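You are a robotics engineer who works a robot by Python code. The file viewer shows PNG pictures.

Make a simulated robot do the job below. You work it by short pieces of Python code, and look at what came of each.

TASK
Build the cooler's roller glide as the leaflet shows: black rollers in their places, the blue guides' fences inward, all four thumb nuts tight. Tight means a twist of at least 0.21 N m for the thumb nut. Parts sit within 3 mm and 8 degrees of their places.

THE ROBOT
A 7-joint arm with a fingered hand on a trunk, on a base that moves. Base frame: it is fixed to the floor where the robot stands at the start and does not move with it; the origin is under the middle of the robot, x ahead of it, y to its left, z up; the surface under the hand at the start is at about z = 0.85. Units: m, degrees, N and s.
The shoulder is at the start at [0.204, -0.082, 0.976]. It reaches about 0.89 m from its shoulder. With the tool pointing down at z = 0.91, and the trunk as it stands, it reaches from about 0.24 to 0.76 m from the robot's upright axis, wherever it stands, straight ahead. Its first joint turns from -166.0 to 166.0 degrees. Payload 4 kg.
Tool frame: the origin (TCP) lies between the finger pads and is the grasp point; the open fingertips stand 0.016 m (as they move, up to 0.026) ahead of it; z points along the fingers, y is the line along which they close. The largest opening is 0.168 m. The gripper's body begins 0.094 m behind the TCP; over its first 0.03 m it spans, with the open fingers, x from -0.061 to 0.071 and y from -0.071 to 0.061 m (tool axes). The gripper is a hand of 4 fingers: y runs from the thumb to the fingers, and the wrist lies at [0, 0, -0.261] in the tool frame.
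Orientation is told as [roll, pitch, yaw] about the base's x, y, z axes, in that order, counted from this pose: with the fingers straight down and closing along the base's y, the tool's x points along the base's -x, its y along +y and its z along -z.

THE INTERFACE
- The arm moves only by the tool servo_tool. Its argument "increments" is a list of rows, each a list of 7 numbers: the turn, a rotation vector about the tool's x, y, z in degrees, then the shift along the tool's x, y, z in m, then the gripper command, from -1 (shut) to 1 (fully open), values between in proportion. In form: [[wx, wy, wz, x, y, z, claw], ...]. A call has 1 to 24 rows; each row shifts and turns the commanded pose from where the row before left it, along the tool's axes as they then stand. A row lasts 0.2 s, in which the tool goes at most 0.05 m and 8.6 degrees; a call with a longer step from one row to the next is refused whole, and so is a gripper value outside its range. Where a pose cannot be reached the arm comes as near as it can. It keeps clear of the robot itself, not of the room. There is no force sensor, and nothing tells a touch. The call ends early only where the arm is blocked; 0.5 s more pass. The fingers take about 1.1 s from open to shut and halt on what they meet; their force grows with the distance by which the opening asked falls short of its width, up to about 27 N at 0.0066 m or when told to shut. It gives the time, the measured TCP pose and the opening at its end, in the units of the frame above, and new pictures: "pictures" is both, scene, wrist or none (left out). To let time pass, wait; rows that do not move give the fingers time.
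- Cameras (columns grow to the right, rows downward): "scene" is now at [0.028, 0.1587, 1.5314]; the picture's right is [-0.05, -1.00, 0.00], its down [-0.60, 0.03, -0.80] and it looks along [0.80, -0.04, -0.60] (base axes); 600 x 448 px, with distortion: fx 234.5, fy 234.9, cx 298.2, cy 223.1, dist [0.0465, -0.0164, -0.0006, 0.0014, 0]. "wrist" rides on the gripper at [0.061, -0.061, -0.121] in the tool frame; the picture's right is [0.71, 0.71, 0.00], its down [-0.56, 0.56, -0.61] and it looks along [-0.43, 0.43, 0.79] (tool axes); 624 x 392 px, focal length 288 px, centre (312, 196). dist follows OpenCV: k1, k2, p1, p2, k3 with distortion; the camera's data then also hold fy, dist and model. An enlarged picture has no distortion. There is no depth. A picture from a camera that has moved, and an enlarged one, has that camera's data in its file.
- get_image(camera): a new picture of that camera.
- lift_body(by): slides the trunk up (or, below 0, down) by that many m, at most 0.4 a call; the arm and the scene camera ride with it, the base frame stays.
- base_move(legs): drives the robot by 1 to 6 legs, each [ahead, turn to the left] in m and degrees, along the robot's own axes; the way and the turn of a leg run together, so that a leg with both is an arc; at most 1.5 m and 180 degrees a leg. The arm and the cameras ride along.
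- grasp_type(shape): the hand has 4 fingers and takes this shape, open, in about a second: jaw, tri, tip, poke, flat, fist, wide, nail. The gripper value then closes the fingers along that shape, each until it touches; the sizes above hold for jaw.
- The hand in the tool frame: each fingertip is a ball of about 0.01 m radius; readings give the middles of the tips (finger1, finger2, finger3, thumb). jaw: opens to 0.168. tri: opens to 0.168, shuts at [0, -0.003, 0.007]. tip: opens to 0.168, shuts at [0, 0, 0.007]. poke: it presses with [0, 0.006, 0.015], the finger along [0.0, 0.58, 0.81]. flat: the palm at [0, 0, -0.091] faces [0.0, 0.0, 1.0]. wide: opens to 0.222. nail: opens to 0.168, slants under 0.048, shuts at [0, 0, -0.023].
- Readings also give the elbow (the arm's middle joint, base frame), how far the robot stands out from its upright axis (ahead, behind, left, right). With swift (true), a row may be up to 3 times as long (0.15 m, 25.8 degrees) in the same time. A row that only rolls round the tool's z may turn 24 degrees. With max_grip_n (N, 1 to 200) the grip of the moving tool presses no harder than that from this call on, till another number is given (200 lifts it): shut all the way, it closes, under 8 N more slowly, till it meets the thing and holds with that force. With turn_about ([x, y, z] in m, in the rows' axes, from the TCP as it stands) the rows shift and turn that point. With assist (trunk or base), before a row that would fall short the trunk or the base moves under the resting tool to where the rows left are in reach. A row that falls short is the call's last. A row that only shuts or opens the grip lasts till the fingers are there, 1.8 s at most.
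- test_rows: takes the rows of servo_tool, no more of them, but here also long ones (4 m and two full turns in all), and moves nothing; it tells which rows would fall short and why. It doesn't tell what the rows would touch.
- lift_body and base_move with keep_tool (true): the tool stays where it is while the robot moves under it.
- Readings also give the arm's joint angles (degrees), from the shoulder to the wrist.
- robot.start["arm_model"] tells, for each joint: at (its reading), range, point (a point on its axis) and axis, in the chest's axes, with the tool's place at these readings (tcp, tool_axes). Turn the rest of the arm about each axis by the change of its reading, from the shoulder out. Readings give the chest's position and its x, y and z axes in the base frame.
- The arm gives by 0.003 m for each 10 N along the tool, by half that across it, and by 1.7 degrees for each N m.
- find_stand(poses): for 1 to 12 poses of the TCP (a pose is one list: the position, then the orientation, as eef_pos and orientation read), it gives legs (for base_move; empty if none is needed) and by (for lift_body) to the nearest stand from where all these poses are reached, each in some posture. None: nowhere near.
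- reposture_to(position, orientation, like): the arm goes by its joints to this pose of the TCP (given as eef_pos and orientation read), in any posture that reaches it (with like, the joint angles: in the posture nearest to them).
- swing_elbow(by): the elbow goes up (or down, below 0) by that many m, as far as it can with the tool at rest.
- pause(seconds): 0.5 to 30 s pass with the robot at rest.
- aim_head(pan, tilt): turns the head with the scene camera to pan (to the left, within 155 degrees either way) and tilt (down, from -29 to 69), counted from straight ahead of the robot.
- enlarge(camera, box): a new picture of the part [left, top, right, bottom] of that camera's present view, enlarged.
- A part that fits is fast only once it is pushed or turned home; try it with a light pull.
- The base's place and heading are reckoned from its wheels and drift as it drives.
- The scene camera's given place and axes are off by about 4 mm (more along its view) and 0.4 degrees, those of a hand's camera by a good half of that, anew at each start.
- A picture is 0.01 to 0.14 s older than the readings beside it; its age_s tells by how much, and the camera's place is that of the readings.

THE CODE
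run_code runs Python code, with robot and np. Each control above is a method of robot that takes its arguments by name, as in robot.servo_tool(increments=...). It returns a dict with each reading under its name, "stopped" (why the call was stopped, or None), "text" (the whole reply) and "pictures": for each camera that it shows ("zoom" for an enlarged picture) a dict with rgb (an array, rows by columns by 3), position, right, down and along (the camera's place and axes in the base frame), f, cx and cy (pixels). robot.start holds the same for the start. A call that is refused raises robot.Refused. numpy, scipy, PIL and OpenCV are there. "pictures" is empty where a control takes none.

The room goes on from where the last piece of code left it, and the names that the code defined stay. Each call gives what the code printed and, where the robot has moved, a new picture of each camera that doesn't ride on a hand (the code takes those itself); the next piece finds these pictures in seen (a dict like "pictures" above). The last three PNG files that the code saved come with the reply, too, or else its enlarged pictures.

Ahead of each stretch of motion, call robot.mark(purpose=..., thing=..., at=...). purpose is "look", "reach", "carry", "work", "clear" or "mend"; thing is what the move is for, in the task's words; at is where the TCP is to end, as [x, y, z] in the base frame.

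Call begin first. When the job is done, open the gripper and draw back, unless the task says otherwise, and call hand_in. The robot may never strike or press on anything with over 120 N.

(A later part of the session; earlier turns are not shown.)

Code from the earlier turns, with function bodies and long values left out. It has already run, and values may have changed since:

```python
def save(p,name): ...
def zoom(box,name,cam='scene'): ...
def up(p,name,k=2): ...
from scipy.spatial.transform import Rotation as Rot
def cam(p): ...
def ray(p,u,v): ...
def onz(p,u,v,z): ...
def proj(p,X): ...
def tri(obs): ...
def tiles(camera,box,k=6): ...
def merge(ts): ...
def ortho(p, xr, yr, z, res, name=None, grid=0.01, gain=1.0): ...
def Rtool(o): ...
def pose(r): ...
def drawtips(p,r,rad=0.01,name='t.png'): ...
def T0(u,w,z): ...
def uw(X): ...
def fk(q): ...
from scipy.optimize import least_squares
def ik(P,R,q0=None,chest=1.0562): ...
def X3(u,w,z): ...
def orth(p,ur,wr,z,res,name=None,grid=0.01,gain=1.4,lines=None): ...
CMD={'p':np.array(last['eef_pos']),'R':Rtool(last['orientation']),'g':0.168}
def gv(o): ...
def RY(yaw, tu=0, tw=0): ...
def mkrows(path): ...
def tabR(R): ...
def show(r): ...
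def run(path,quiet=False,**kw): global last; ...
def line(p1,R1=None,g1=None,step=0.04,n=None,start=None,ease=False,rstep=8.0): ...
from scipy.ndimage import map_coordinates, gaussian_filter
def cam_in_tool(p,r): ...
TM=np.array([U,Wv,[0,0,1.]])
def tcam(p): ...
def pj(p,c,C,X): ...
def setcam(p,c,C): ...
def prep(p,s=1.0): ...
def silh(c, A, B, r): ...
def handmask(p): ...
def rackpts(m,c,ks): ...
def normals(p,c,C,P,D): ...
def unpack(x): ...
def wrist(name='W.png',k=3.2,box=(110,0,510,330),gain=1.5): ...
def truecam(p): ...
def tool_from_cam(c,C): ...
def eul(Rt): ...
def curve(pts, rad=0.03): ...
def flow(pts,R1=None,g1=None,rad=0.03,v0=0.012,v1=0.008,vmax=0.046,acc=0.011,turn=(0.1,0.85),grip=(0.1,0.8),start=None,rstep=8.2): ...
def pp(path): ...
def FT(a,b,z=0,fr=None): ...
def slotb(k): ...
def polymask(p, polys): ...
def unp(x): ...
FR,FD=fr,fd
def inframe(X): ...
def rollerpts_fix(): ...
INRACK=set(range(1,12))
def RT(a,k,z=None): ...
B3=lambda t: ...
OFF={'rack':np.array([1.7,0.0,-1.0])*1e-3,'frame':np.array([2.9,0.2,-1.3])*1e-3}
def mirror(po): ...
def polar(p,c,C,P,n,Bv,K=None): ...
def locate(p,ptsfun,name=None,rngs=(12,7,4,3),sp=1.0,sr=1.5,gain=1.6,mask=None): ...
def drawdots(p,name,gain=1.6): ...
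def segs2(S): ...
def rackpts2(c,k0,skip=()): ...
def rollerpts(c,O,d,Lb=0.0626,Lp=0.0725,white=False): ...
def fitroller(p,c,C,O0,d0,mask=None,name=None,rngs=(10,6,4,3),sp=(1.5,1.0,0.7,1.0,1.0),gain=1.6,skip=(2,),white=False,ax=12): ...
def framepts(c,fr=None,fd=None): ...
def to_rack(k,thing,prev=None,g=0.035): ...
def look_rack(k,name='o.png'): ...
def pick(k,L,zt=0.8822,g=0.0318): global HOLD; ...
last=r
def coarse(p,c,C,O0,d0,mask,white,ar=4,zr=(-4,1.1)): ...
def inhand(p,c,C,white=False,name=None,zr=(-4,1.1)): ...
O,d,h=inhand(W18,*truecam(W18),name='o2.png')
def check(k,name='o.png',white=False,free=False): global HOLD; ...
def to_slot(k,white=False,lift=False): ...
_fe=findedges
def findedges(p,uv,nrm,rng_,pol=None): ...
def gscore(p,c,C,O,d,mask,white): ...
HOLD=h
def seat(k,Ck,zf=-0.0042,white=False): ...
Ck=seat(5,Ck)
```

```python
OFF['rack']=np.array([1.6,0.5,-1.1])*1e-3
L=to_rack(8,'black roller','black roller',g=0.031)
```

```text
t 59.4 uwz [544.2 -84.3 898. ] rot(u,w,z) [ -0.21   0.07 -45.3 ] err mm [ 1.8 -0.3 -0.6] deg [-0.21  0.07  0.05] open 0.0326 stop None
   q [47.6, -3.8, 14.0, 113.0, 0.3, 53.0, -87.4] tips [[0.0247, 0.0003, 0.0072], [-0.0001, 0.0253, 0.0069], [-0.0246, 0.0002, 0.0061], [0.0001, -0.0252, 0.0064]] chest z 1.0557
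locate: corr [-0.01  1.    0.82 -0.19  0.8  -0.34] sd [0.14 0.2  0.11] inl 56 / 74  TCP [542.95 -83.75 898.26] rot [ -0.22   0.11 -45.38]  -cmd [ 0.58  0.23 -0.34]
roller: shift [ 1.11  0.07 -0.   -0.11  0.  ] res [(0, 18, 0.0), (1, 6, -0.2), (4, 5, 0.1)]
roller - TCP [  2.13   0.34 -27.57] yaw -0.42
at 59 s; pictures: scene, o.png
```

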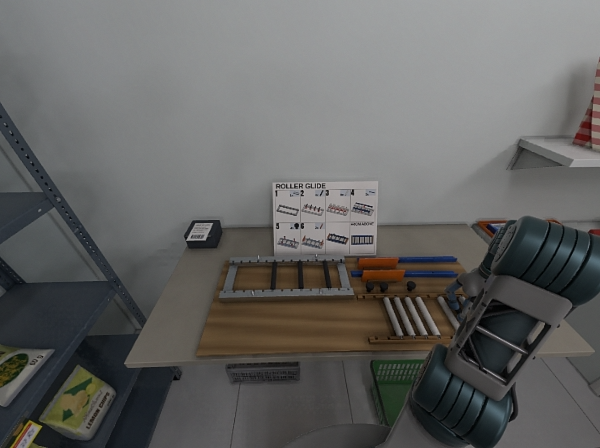

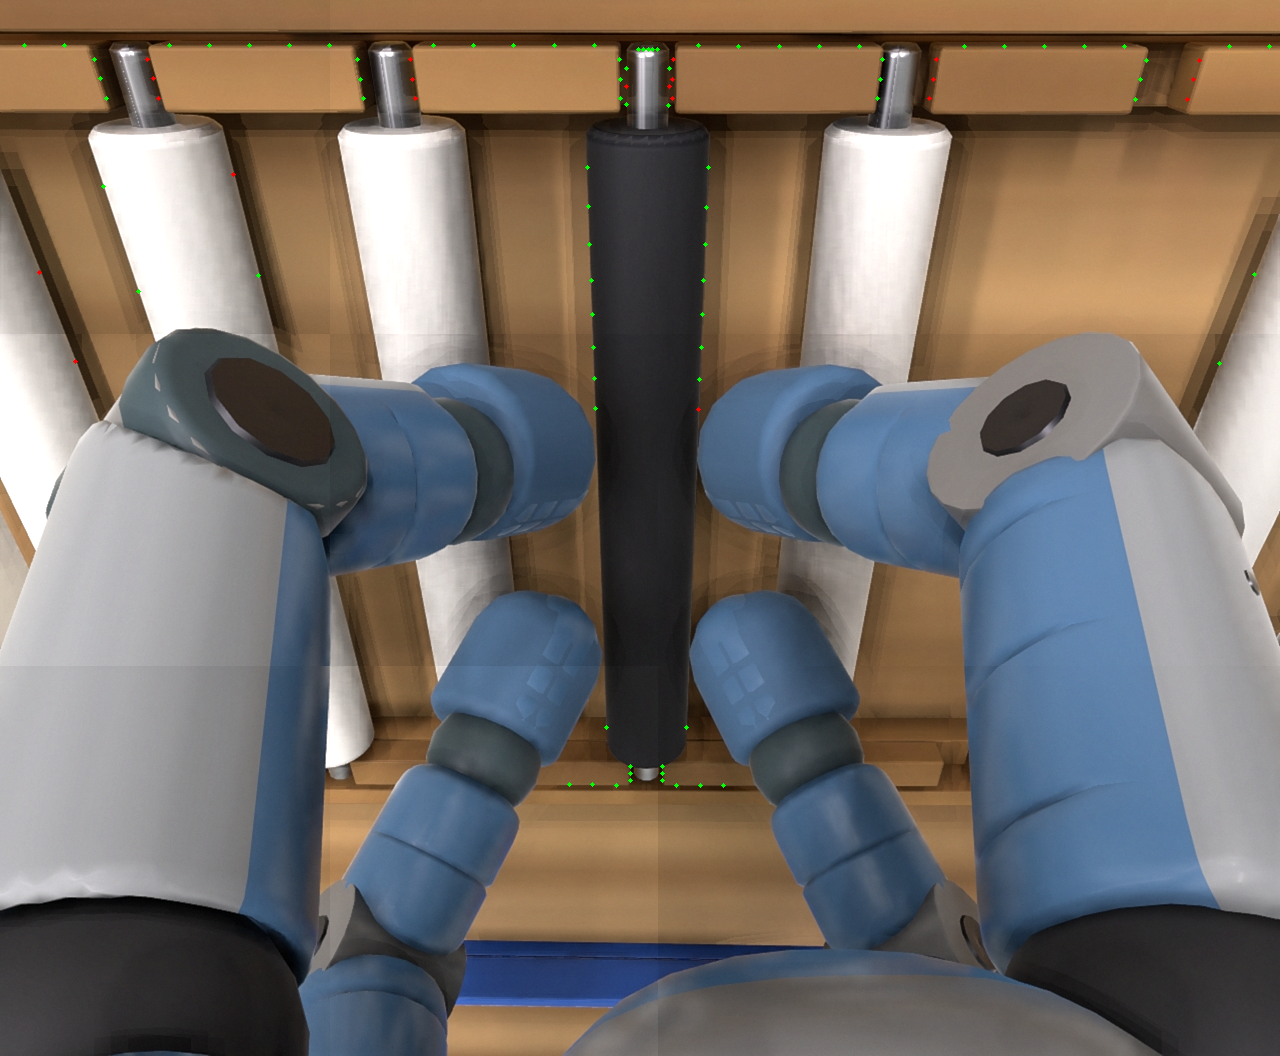

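```python
def sink(k,L,zt=0.8800,dw=0.0):
    q,Pt,Rt,O,d=L
    p0=CMD['p']+B3([RT(0,k)[0]-Pt[0],O[1]-Pt[1]+dw,0]); zc=zt+0.0008
    path=[(np.r_[p0[:2],z],CMD['R'],CMD['g']) for z in (0.892,0.886,0.8825,zc)]
    run(path); return look_rack(k)
L=sink(8,L)
```

```text
t 60.4 uwz [545.3 -83.8 880.4] rot(u,w,z) [ -0.21   0.07 -45.3 ] err mm [ 1.9 -0.2 -0.4] deg [-0.21  0.07  0.05] open 0.0325 stop None
   q [47.4, -3.9, 16.1, 114.0, 0.3, 49.8, -87.3] tips [[0.0247, 0.0003, 0.0072], [-0.0001, 0.0253, 0.0069], [-0.0246, 0.0002, 0.0061], [0.0001, -0.0252, 0.0064]] chest z 1.0557
locate: corr [-1.05  0.41  0.49 -0.04 -0.19 -2.51] sd [0.11 0.21 0.09] inl 46 / 70  TCP [544.63 -83.69 880.92] rot [ -0.3    0.05 -45.38]  -cmd [ 1.23 -0.05  0.12]
roller: shift [ 0.27  0.01 -0.    0.   -0.  ] res [(0, 20, 0.1), (1, 5, -0.5), (3, 5, 2.1), (4, 3, 0.0)]
roller - TCP [ -0.39   0.22 -10.22] yaw -0.32
at 60 s; pictures: scene, o.png
```

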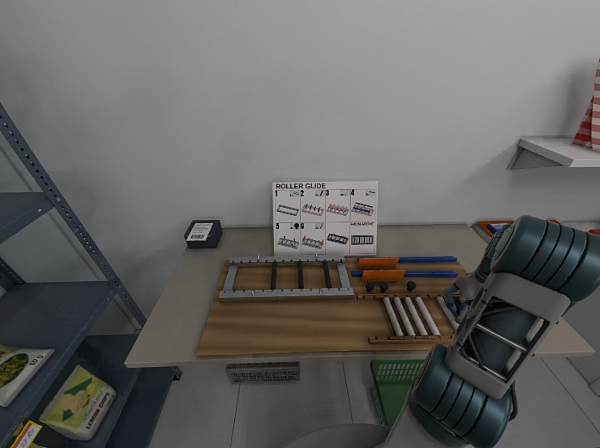

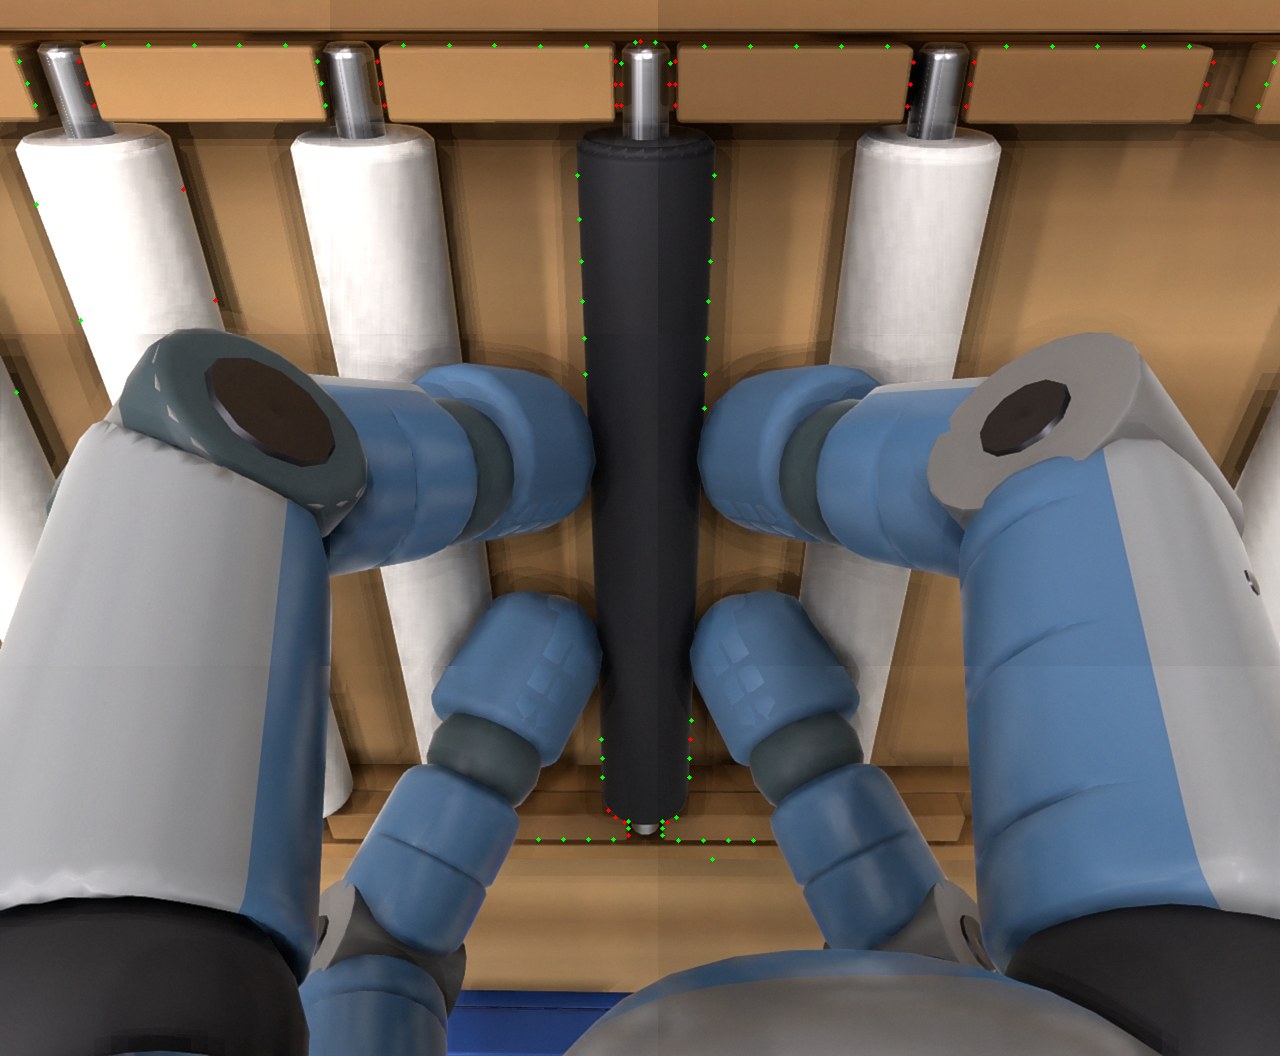

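```python
def grip(k,N=8):
    global HOLD
    r=run([(CMD['p'],CMD['R'],0.014)],max_grip_n=N)
    L=look_rack(k,'o2.png'); q,Pt,Rt,O,d=L; HOLD=(Rt.T@(O-Pt),Rt.T@d); INRACK.discard(k); return L
L=grip(8)
t=np.array(last['fingertips']); rr=np.linalg.norm(t[:,:2],axis=1).mean(); print('r',rr)
if rr>0.0208 and L[1][2]<0.8818:
    robot.mark(purpose='carry',thing='black roller',at=[float(v) for v in B3(FT(0,slotb(2),0.007))])
    Ck=to_slot(2,lift=True)
```

```text
t 61.1 uwz [545.4 -83.6 880.5] rot(u,w,z) [ -0.21   0.07 -45.3 ] err mm [ 2.   0.  -0.3] deg [-0.21  0.07  0.05] open 0.0275 stop None
   q [47.4, -3.9, 16.1, 114.0, 0.3, 49.8, -87.3] tips [[0.0219, 0.0006, 0.0063], [0.0, 0.022, 0.0068], [-0.023, 0.0005, 0.0072], [0.0005, -0.0232, 0.0063]] chest z 1.0557
locate: corr [-1.02  0.56  0.94 -0.09  0.68 -2.34] sd [0.11 0.18 0.09] inl 52 / 66  TCP [544.68 -83.31 881.33] rot [ -0.31   0.08 -45.36]  -cmd [1.28 0.33 0.53]
roller: shift [ 0.87  0.17 -0.    0.01 -0.  ] res [(0, 19, -0.1), (1, 6, -0.1), (3, 1, 0.9), (4, 5, 0.1)]
roller - TCP [  0.17  -0.   -10.64] yaw -0.31
r 0.02252975977062597
t 66.2 uwz [705.3 600.3 903.2] rot(u,w,z) [ -0.14   0.   -45.4 ] err mm [ 0.1  0.9 -2. ] deg [-0.14  0.   -0.  ] open 0.0278 stop None
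   q [-20.8, -12.8, 36.7, 76.7, 0.0, 66.6, -9.8] tips [[0.0214, -0.0001, 0.0064], [-0.0007, 0.021, 0.0062], [-0.0217, 0.0003, 0.0058], [-0.0002, -0.0211, 0.0059]] chest z 1.0557
locate: corr [ 0.52 -0.82 -0.63  0.57 -2.11 -0.65] sd [0.14 0.22 0.15] inl 35 / 39  TCP [707.12 600.31 904.11] rot [  0.04  -0.23 -45.31]  -cmd [ 1.92  0.92 -1.1 ]
roller: shift [ 0.   -0.03 -0.   -0.    0.  ] res [(0, 16, -0.0), (1, 6, 0.1)]
coarse [ 5.19 -0.4   0.  ]
roller: shift [-0.19 -0.01 -0.41 -0.02  0.02] res [(0, 16, -0.1), (1, 6, 0.2), (2, 4, 2.7), (3, 6, -0.0), (4, 5, -0.1)]
in hand [ -0.37   0.02 -11.05] [ 1.     -0.005   0.0056]
roller vs slot (a,b,z) [-1.53  0.28  6.48] near b,z [0.25 6.09] far b,z [0.3  6.88]
at 66 s; pictures: scene, o2.png, o.png
```

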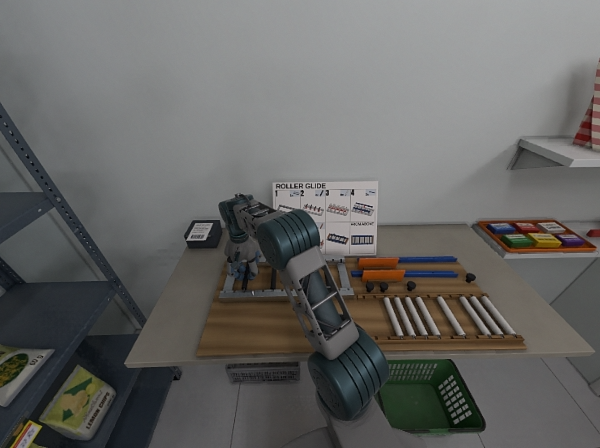

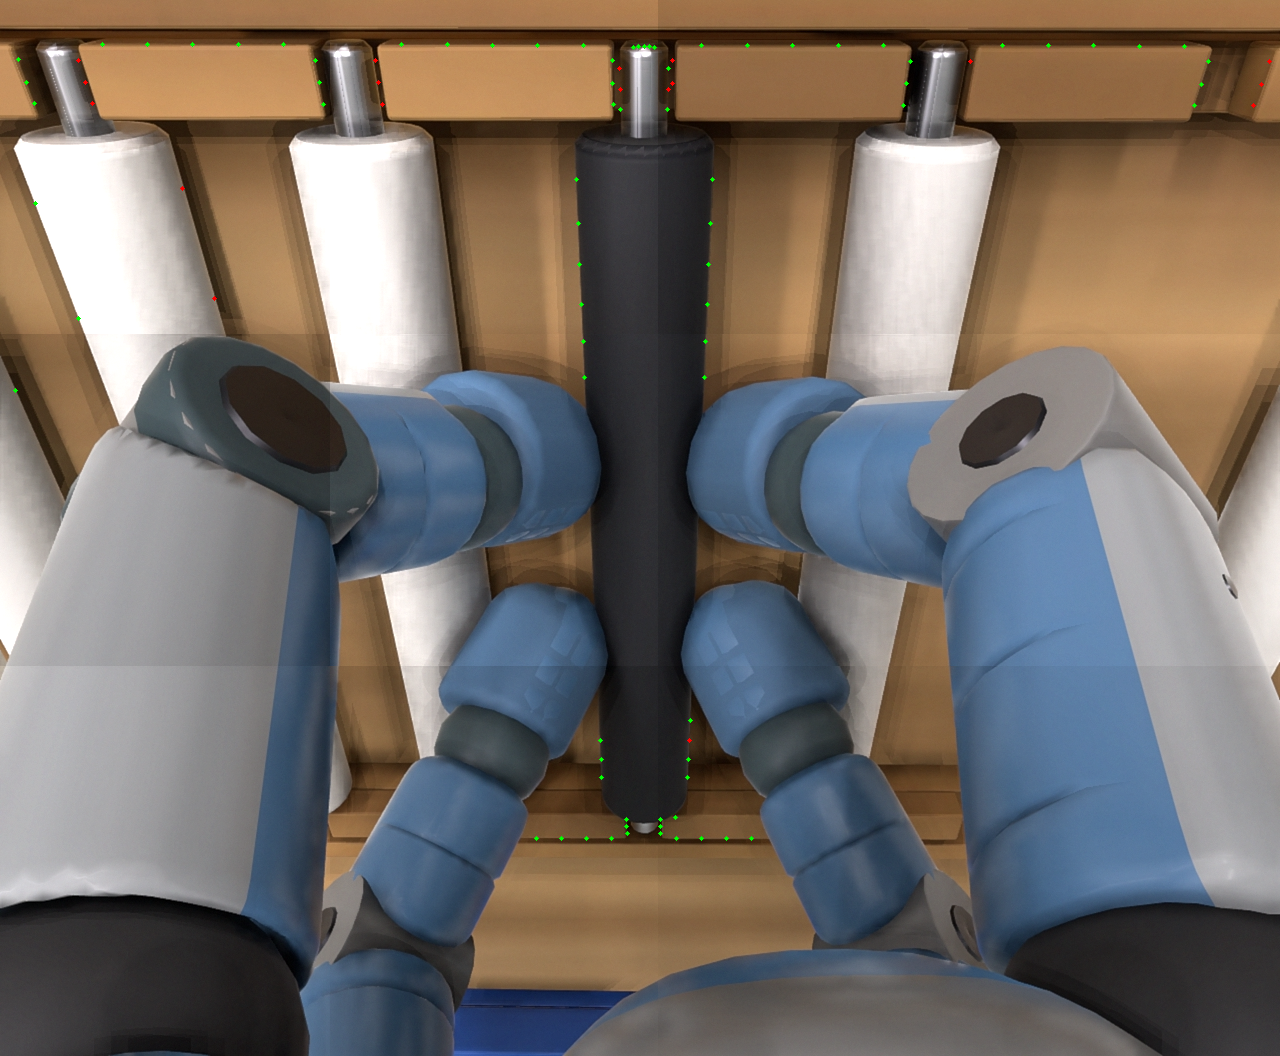

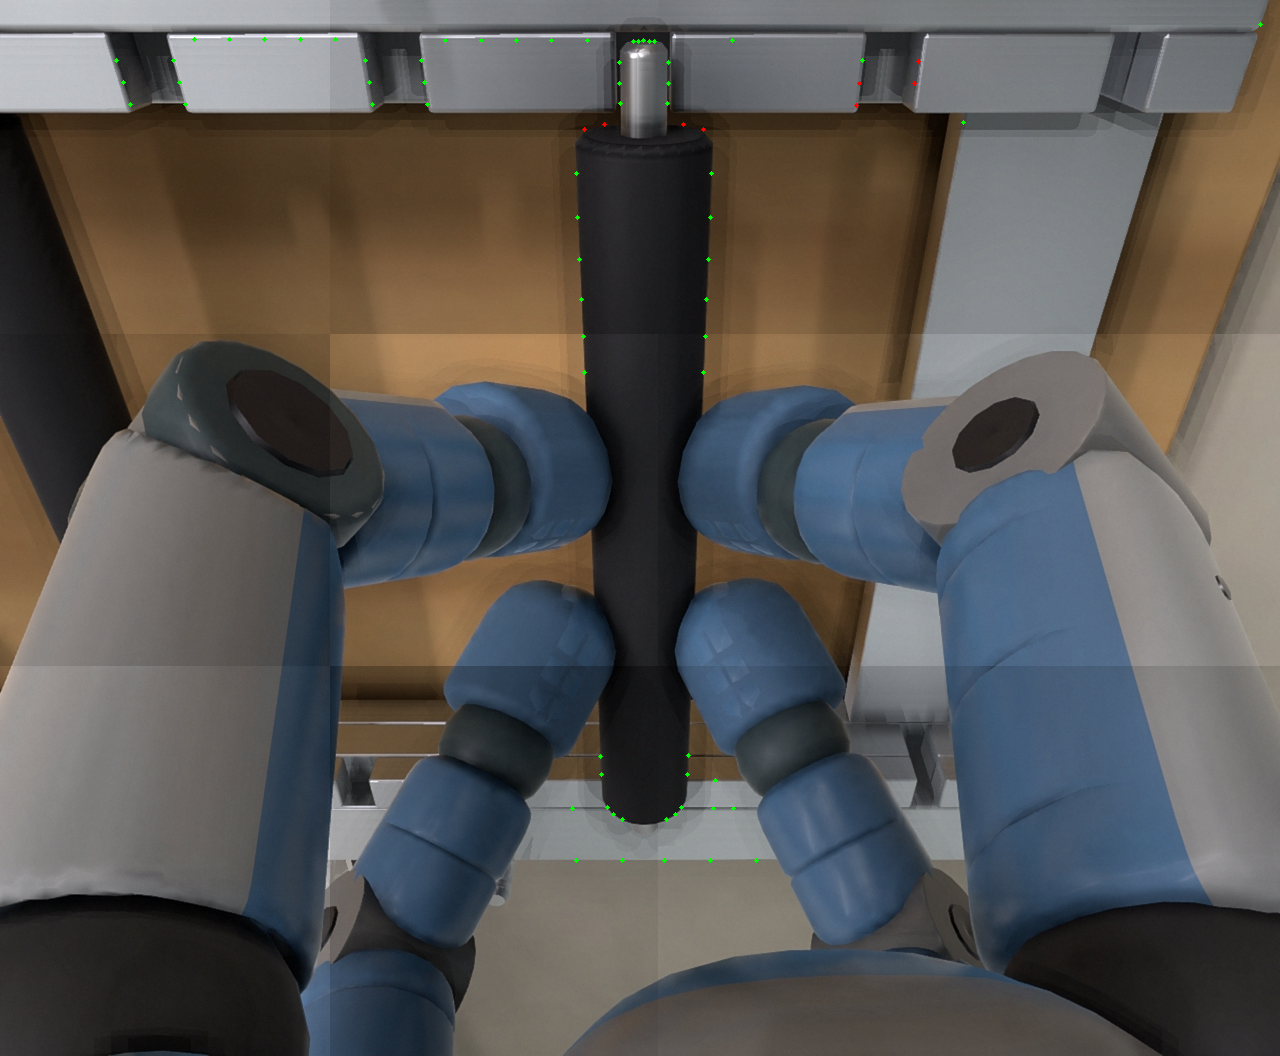

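```python
def locate(p,ptsfun,name=None,rngs=(6,4,3,3),sp=1.5,sr=1.5,gain=1.6,mask=None,co=3.5):
    c0,C0=truecam(p); x=np.zeros(6)
    cc=lambda x:(c0+x[:3]*1e-3,Rot.from_rotvec(x[3:]*1e-3).as_matrix()@C0)
    def meas(x,rng_):
        c,C=cc(x); o=ptsfun(c); P,D=o[:2]; pol=o[2] if len(o)>2 else None
        uv,n=normals(p,c,C,P,D); H,Wd=p['rgb'].shape[:2]
        if len(o)>3: pol=polar(p,c,C,P,n,o[3],pol)
        v=(uv[:,0]>0)&(uv[:,0]<Wd)&(uv[:,1]>0)&(uv[:,1]<H)&(((P-c)@C)[:,2]>0)
        P,uv,n=P[v],uv[v],n[v]; pol=None if pol is None else pol[v]
        e,ok,b=findedges(p,uv,n,rng_,pol)
        if mask is not None: ok&=mask(uv)
        return P,e,n,ok,b
    for ax in (0,1,0):
        sc=[]
        for t in np.arange(-co,co+.01,0.35):
            y=x.copy(); y[ax]=t; P,e,n,ok,b=meas(y,2); sc.append((np.minimum(b[ok],0.12).sum()-0.01*t*t,t))
        x[ax]=max(sc)[1]
    for rng_ in rngs:
        P,e,n,ok,b=meas(x,rng_); sg=max(0.7,rng_/4)
        def f(x):
            c,C=cc(x); d=((pj(p,c,C,P)-e)*n).sum(1)[ok]/sg
            return np.r_[np.sign(d)*np.sqrt(np.log1p(d*d))*0.7,x[:3]/sp,x[3:]/sr]
        s=least_squares(f,x,max_nfev=30); x=s.x
    c,C=cc(x); q=pj(p,c,C,P); good=ok&(np.abs(((q-e)*n).sum(1))<1.3)
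    Pt,Rt=tool_from_cam(c,C)
    print('locate: corr',np.round(x,2),'inl',good.sum(),'/',ok.sum(),' TCP',np.round(Pt*1000,2),'rot',np.round(eul(Rt),2),' -cmd',np.round((Pt-TM@CMD['p'])*1000,2))
    out=setcam(p,c,C); out['dots']=[(a,g_) for a,g_,o_ in zip(q,good,ok) if o_ and np.abs(a).max()<5000]
    if name: drawdots(out,name,gain)
    return out,Pt,Rt
Ck=check(2)
```

```text
locate: corr [ 1.8  -0.88 -0.98  0.18 -0.2  -1.23] inl 59 / 60  TCP [708.16 600.14 903.6 ] rot [  0.02  -0.12 -45.35]  -cmd [ 2.97  0.75 -1.62]
roller: shift [ 0.    0.01 -0.   -0.    0.  ] res [(0, 16, -0.1), (1, 6, -0.2)]
coarse [5.17 0.2  0.5 ]
roller: shift [-0.2  -0.01 -0.5   0.01  0.01] res [(0, 16, -0.1), (1, 6, 0.2), (2, 4, 2.8), (3, 6, 0.0), (4, 5, -0.1)]
in hand [ -0.39   0.02 -11.05] [ 1.     -0.0055  0.0039]
roller vs slot (a,b,z) [-0.5   0.12  5.97] near b,z [0.13 5.7 ] far b,z [0.1  6.24]
at 66 s; pictures: o.png
```

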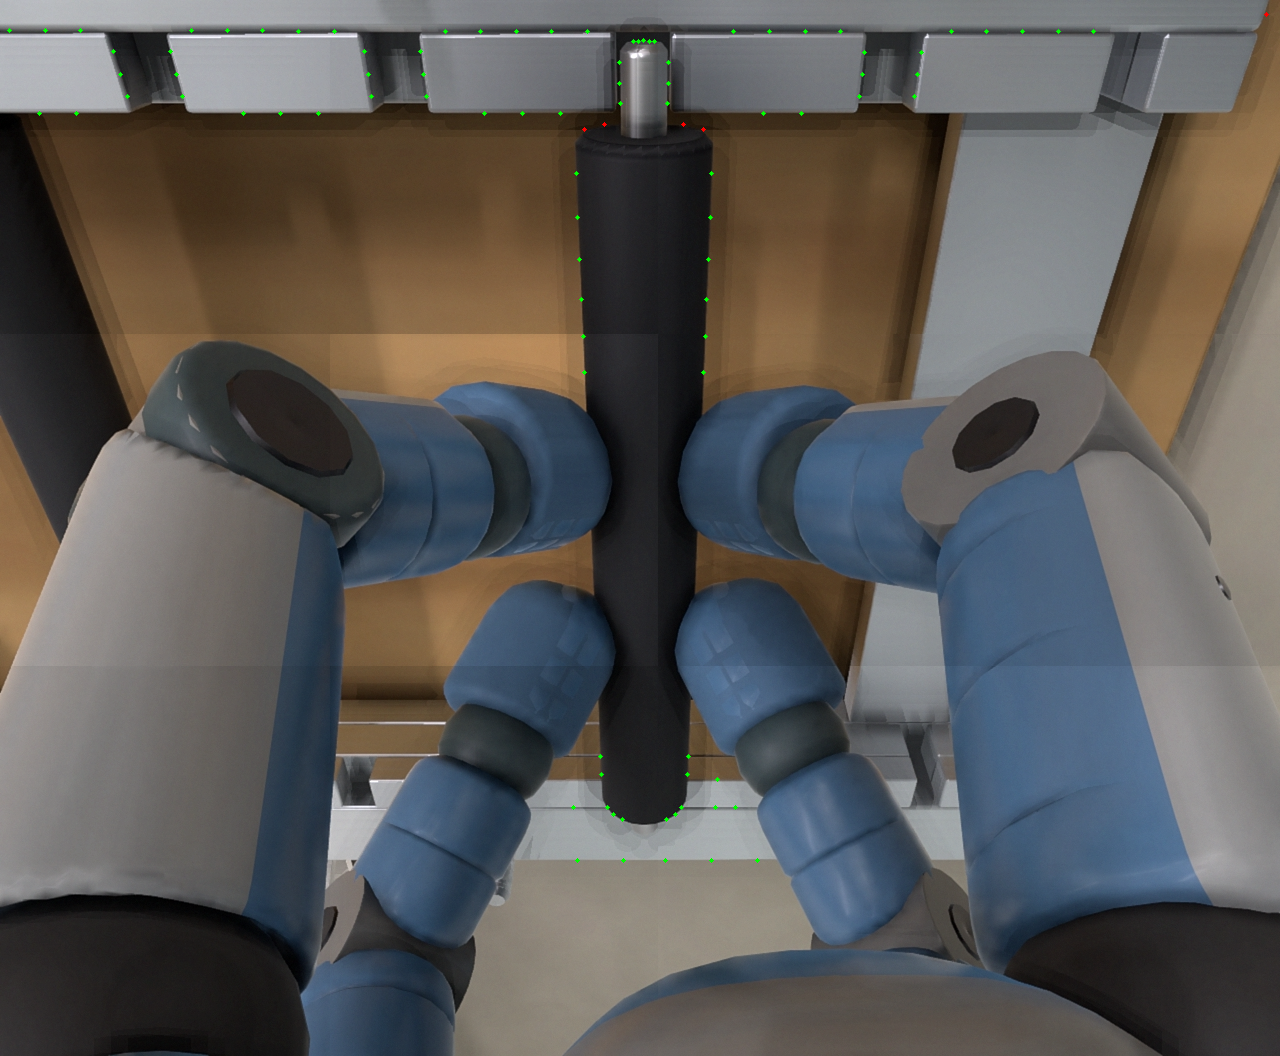

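```python
rollerpts.__defaults__=(0.0626,0.0729,False)
Ck=(Ck[0],Ck[1],Ck[2]+[0.0004,0,0],Ck[3])
Ck=seat(2,Ck)
```

```text
t 67.5 uwz [706.5 598.7 895.8] rot(u,w,z) [ -0.14   0.   -45.4 ] err mm [ 0.8 -0.6  0.8] deg [-0.14  0.   -0.02] open 0.0278 stop None
   q [-20.7, -12.9, 37.3, 77.6, -0.1, 65.1, -9.8] tips [[0.0214, -0.0001, 0.0064], [-0.0007, 0.021, 0.0062], [-0.0217, 0.0003, 0.0058], [0.0, -0.021, 0.0048]] chest z 1.0557
locate: corr [ 0.44  0.81 -0.39  0.02  0.35  0.7 ] inl 68 / 68  TCP [708.32 599.47 893.94] rot [  0.04  -0.09 -45.37]  -cmd [ 2.62  0.16 -1.1 ]
roller: shift [ 0.    0.03 -0.    0.08  0.  ] res [(0, 16, 0.0), (1, 6, 0.7)]
coarse [ 5.71  0.6  -1.  ]
roller: shift [-0.13 -0.01  0.06 -0.03  0.  ] res [(0, 16, -0.1), (1, 6, 1.0), (2, 7, -0.8), (3, 6, -0.0), (4, 5, 0.4)]
in hand [  0.08   0.04 -11.99] [ 1.     -0.0053  0.0033]
roller vs slot (a,b,z) [ 0.12 -0.54 -4.62] near b,z [-0.54 -4.85] far b,z [-0.54 -4.39]
at 68 s; pictures: scene, o.png
```

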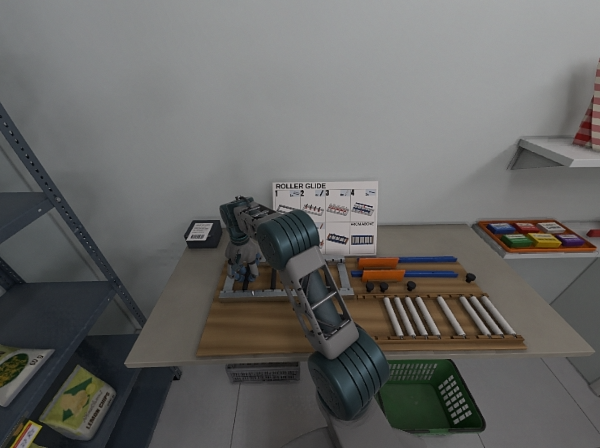

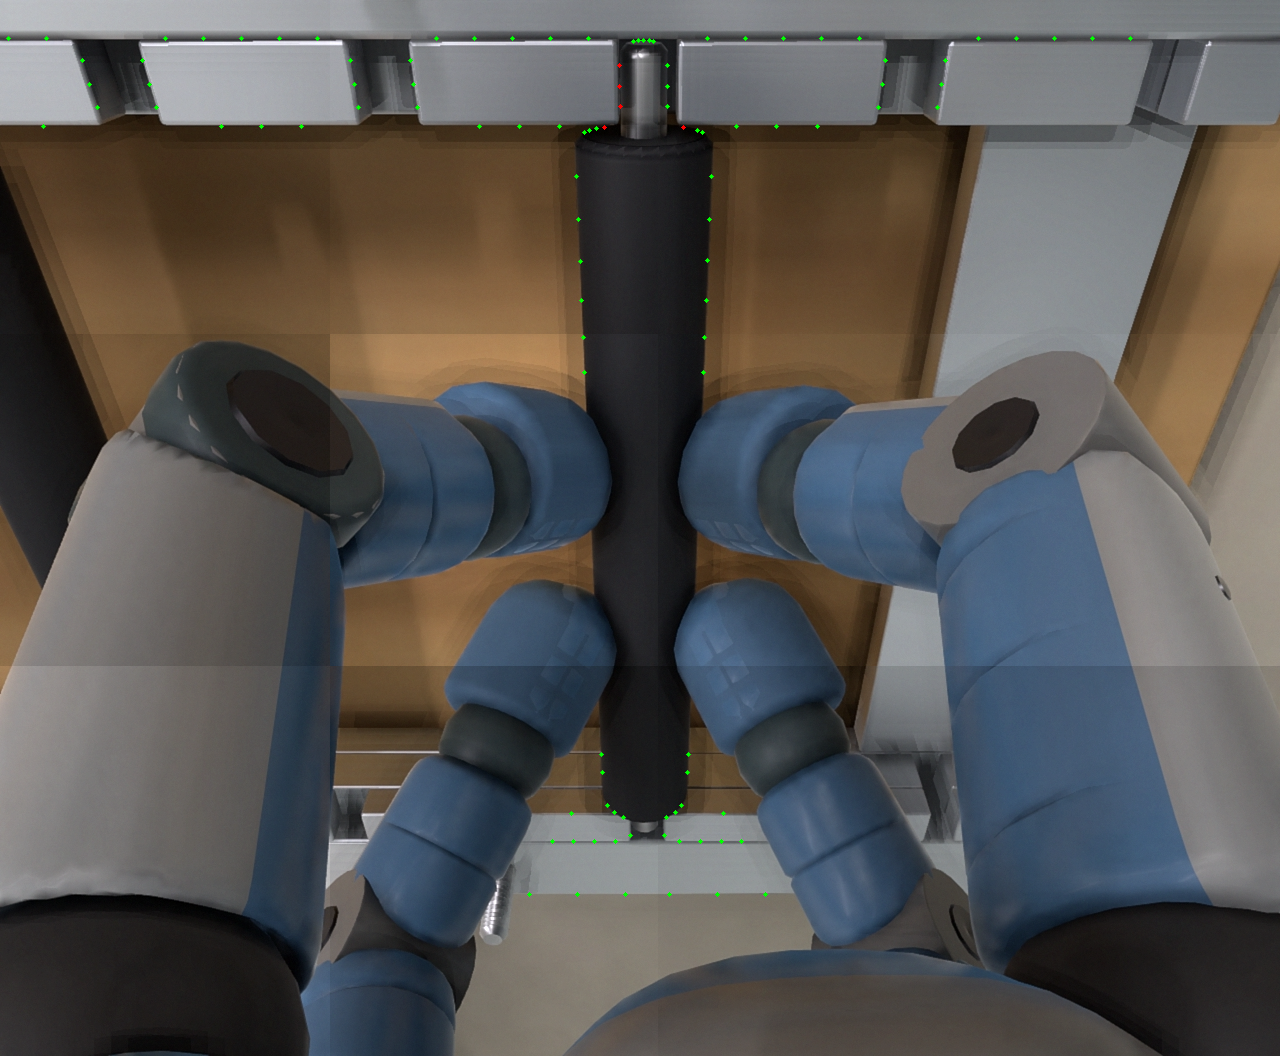

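```python
def seat(k,Ck,zf=-0.0042,white=False):
    q,Pt,e,yw=Ck
    p1=CMD['p']+B3([-(e[0]-0.0003),-(e[1]-0.0003),0]); R1=Rot.from_rotvec([0,0,-np.radians(yw)]).as_matrix()@CMD['R']
    dz=zf-e[2]-0.0003; path=[(p1+[0,0,z],R1,CMD['g']) for z in (-0.001,-0.001+(dz+.001)*.6,dz)]
    run(path); return check(k,white=white,free=True)
OFF['rack']=np.array([1.2,0.2,-0.6])*1e-3
def fetch(k,prev,thing='white roller',g=0.031):
    robot.mark(purpose='clear',thing=prev,at=[float(v) for v in CMD['p']+[0,0,0.03]])
    run([(CMD['p'],CMD['R'],g)],quiet=True)
    tgt=B3(RT(0,k,0.892)-OFF['rack']); c0=CMD['p'].copy(); c0[2]=0.945; c1=tgt.copy(); c1[2]=0.945
    robot.mark(purpose='reach',thing=thing,at=[float(v) for v in B3(RT(0,k,0.881))])
    path=flow([c0,c1,tgt],RY(-45.35),g,v1=0.018)
    path+=[(np.r_[tgt[:2],z],path[-1][1],g) for z in (0.8865,0.883,0.8810)]
    txt=robot.test_rows(increments=mkrows(path[:24]))['text']
    if not txt.startswith('every row'): print(txt); raise RuntimeError
    print(len(path),'rows'); run(path); return look_rack(k,'o2.png')
def bring(k,slot,L):
    global HOLD
    q,Pt,Rt,O,d=L
    h=O-Pt; h[1]=0.0002; h[2]-=0.0007; HOLD=(Rt.T@h,Rt.T@d); INRACK.discard(k)
    run([(CMD['p'],CMD['R'],0.014)],max_grip_n=8)
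    rr=np.linalg.norm(np.array(last['fingertips'])[:,:2],axis=1).mean()
    if rr<0.0208: raise RuntimeError('shallow grip %f'%rr)
    robot.mark(purpose='carry',thing='white roller',at=[float(v) for v in B3(FT(0,slotb(slot),0.011))])
    return to_slot(slot,white=True,lift=True)
L=fetch(2,'black roller')
```

```text
20 rows
t 72.4 uwz [544.4 129.6 879.8] rot(u,w,z) [  0.07  -0.07 -45.3 ] err mm [ 0.5  0.2 -1.2] deg [ 0.07 -0.07  0.05] open 0.0312 stop None
   q [29.5, -12.0, -5.7, 141.4, -0.1, 44.2, -60.9] tips [[0.0251, 0.0001, 0.0056], [-0.0001, 0.0252, 0.0059], [-0.0246, -0.0003, 0.0067], [-0.0005, -0.0253, 0.0075]] chest z 1.0558
locate: corr [-0.44 -1.11  0.76  0.2   0.64 -0.45] inl 54 / 74  TCP [544.71 128.88 880.51] rot [  0.12  -0.1  -45.3 ]  -cmd [ 0.75 -0.47 -0.49]
roller: shift [ 0.05 -0.19 -0.    0.33 -0.  ] res [(0, 20, -0.0), (1, 6, 0.1), (3, 6, 1.8), (4, 5, 0.1)]
roller - TCP [ 0.5   0.48 -9.82] yaw -0.02
at 72 s; pictures: scene, o2.png
```

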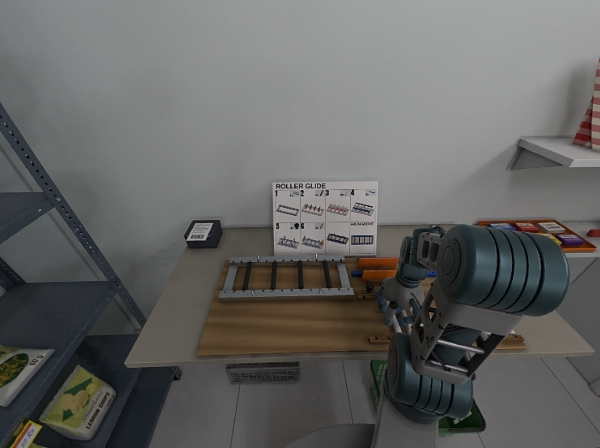

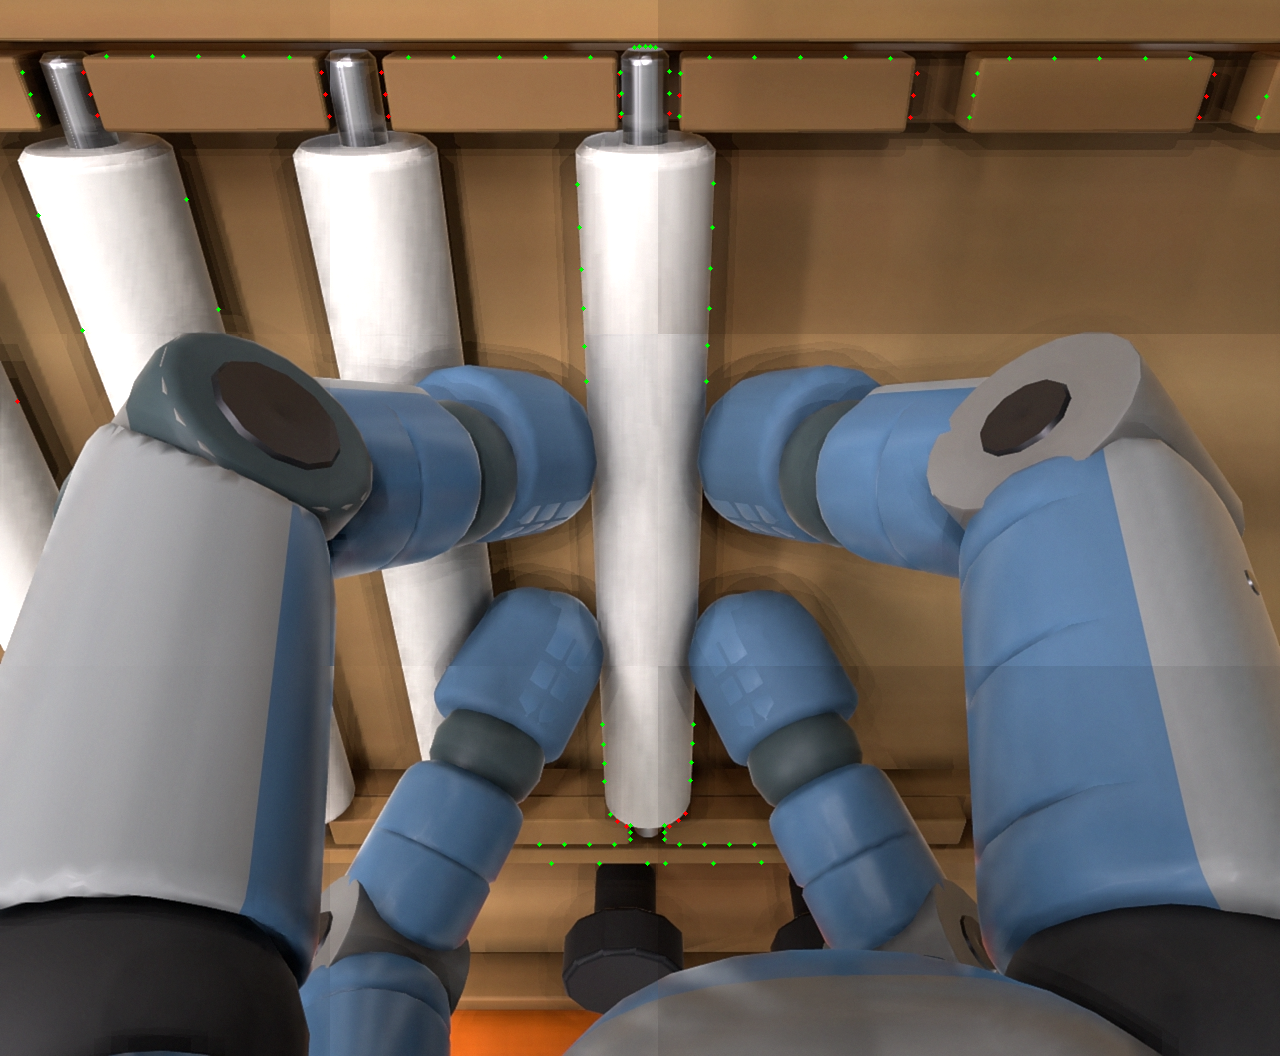

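```python
Ck=bring(2,1,L)
```

```text
t 73.1 uwz [544.6 129.2 879.7] rot(u,w,z) [  0.07  -0.07 -45.4 ] err mm [ 0.6 -0.2 -1.3] deg [ 0.07 -0.07 -0.05] open 0.028 stop None
   q [29.5, -12.0, -5.7, 141.4, -0.1, 44.2, -60.9] tips [[0.0233, 0.0003, 0.0058], [0.0003, 0.0234, 0.0057], [-0.0224, 0.0005, 0.0069], [0.0006, -0.0217, 0.0054]] chest z 1.0557
t 77.6 uwz [706.1 631.7 905.1] rot(u,w,z) [ -0.    0.  -45.4] err mm [1.  0.5 0. ] deg [0.   0.   0.23] open 0.0278 stop None
   q [-23.6, -12.1, 40.7, 70.0, 0.0, 69.4, -7.7] tips [[0.0222, -0.0002, 0.0057], [-0.0007, 0.0212, 0.0064], [-0.0213, 0.0004, 0.0062], [0.0002, -0.0209, 0.0063]] chest z 1.0557
locate: corr [ 1.88  0.74 -0.67 -0.19  0.6   0.68] inl 45 / 48  TCP [707.97 630.92 903.52] rot [  0.    -0.13 -45.44]  -cmd [ 2.91 -0.35 -1.57]
roller: shift [ 0.    0.44  0.   -0.03 -0.  ] res [(0, 16, -0.2), (1, 6, -0.1)]
coarse [5.16 0.   1.  ]
roller: shift [-0.05  0.05 -0.09  0.03 -0.03] res [(0, 16, 0.1), (1, 6, -0.1), (2, 8, -0.3), (3, 4, 0.1), (4, 5, 2.1)]
in hand [ 0.46  0.67 -9.61] [ 1.     -0.0028  0.0001]
roller vs slot (a,b,z) [-0.02 -0.46  7.34] near b,z [-0.63  7.33] far b,z [-0.28  7.34]
at 78 s; pictures: scene, o.png
```

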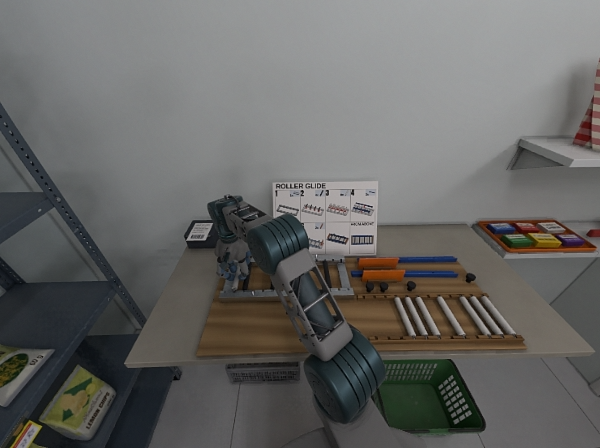

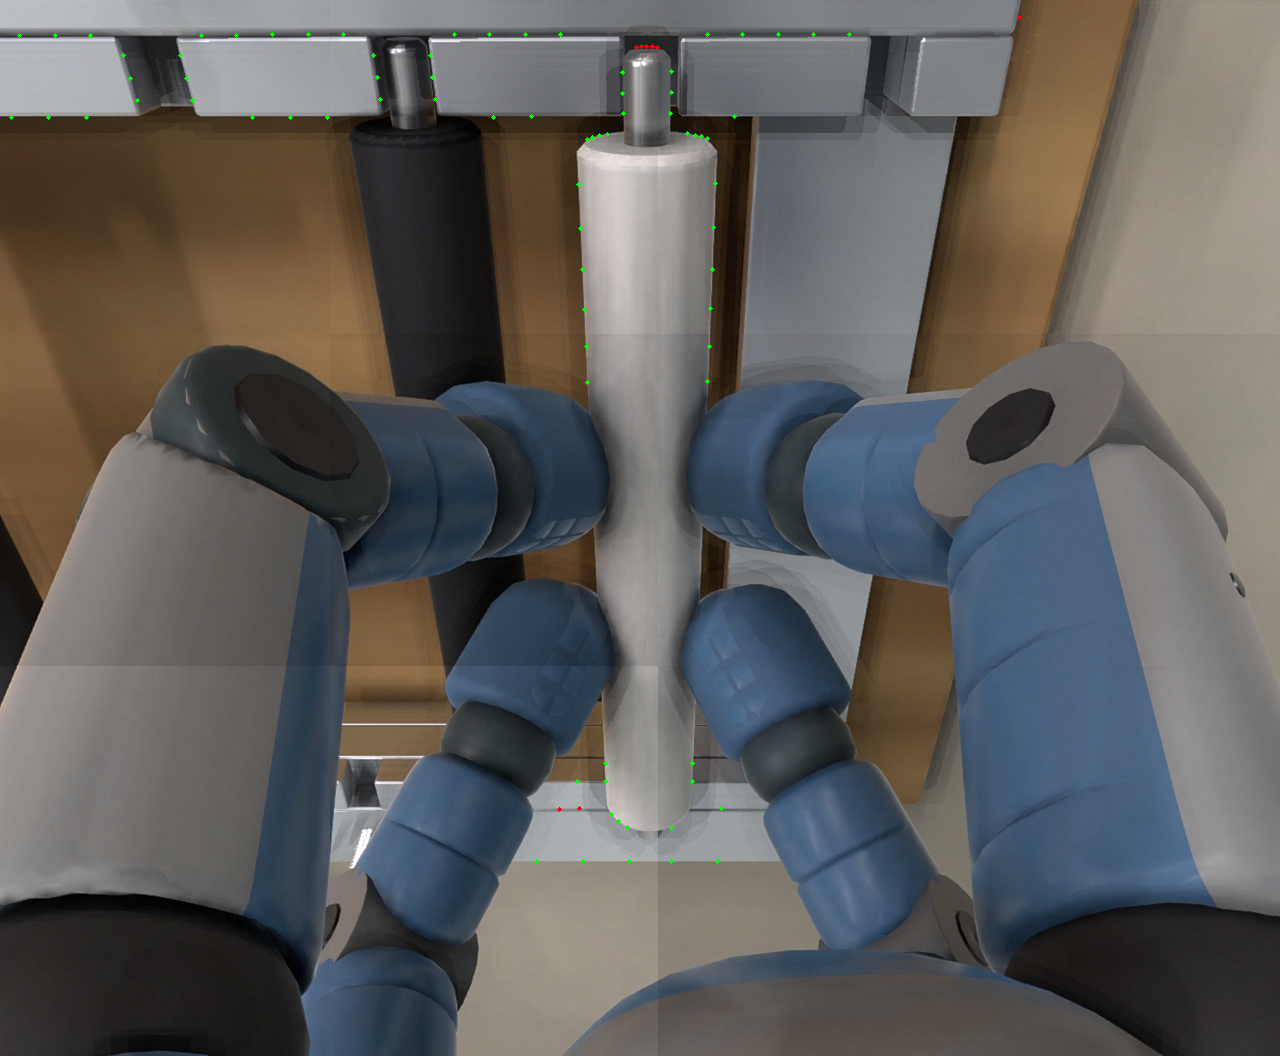

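```python
Ck=seat(1,Ck,zf=0.0005,white=True)
```

```text
t 78.7 uwz [706.4 632.1 896.2] rot(u,w,z) [  0.07  -0.07 -45.9 ] err mm [ 1.   0.1 -1.8] deg [ 0.07 -0.07 -0.12] open 0.0276 stop None
   q [-23.7, -12.1, 41.3, 70.3, -0.1, 68.4, -7.1] tips [[0.0222, -0.0002, 0.0057], [-0.0007, 0.0212, 0.0064], [-0.0213, 0.0004, 0.0062], [0.0002, -0.0209, 0.0063]] chest z 1.0557
locate: corr [ 2.29 -0.16 -0.14 -0.1   0.24 -0.49] inl 50 / 52  TCP [708.2  632.08 896.27] rot [ -0.03  -0.07 -45.9 ]  -cmd [ 2.82  0.06 -1.68]
roller: shift [ 0.   -0.02  0.    0.25 -0.  ] res [(0, 17, 0.1), (1, 5, -0.0)]
coarse [ 5.12  0.2  -1.  ]
roller: shift [-0.08  0.01  0.3  -0.01 -0.01] res [(0, 16, -0.0), (1, 6, 0.2), (2, 8, -0.5), (3, 4, -0.0), (4, 5, 1.5)]
in hand [  0.57   0.65 -10.3 ] [ 1.     -0.0068 -0.0012]
roller vs slot (a,b,z) [ 0.32  0.69 -0.61] near b,z [ 0.79 -0.53] far b,z [ 0.59 -0.69]
at 79 s; pictures: scene, o.png
```

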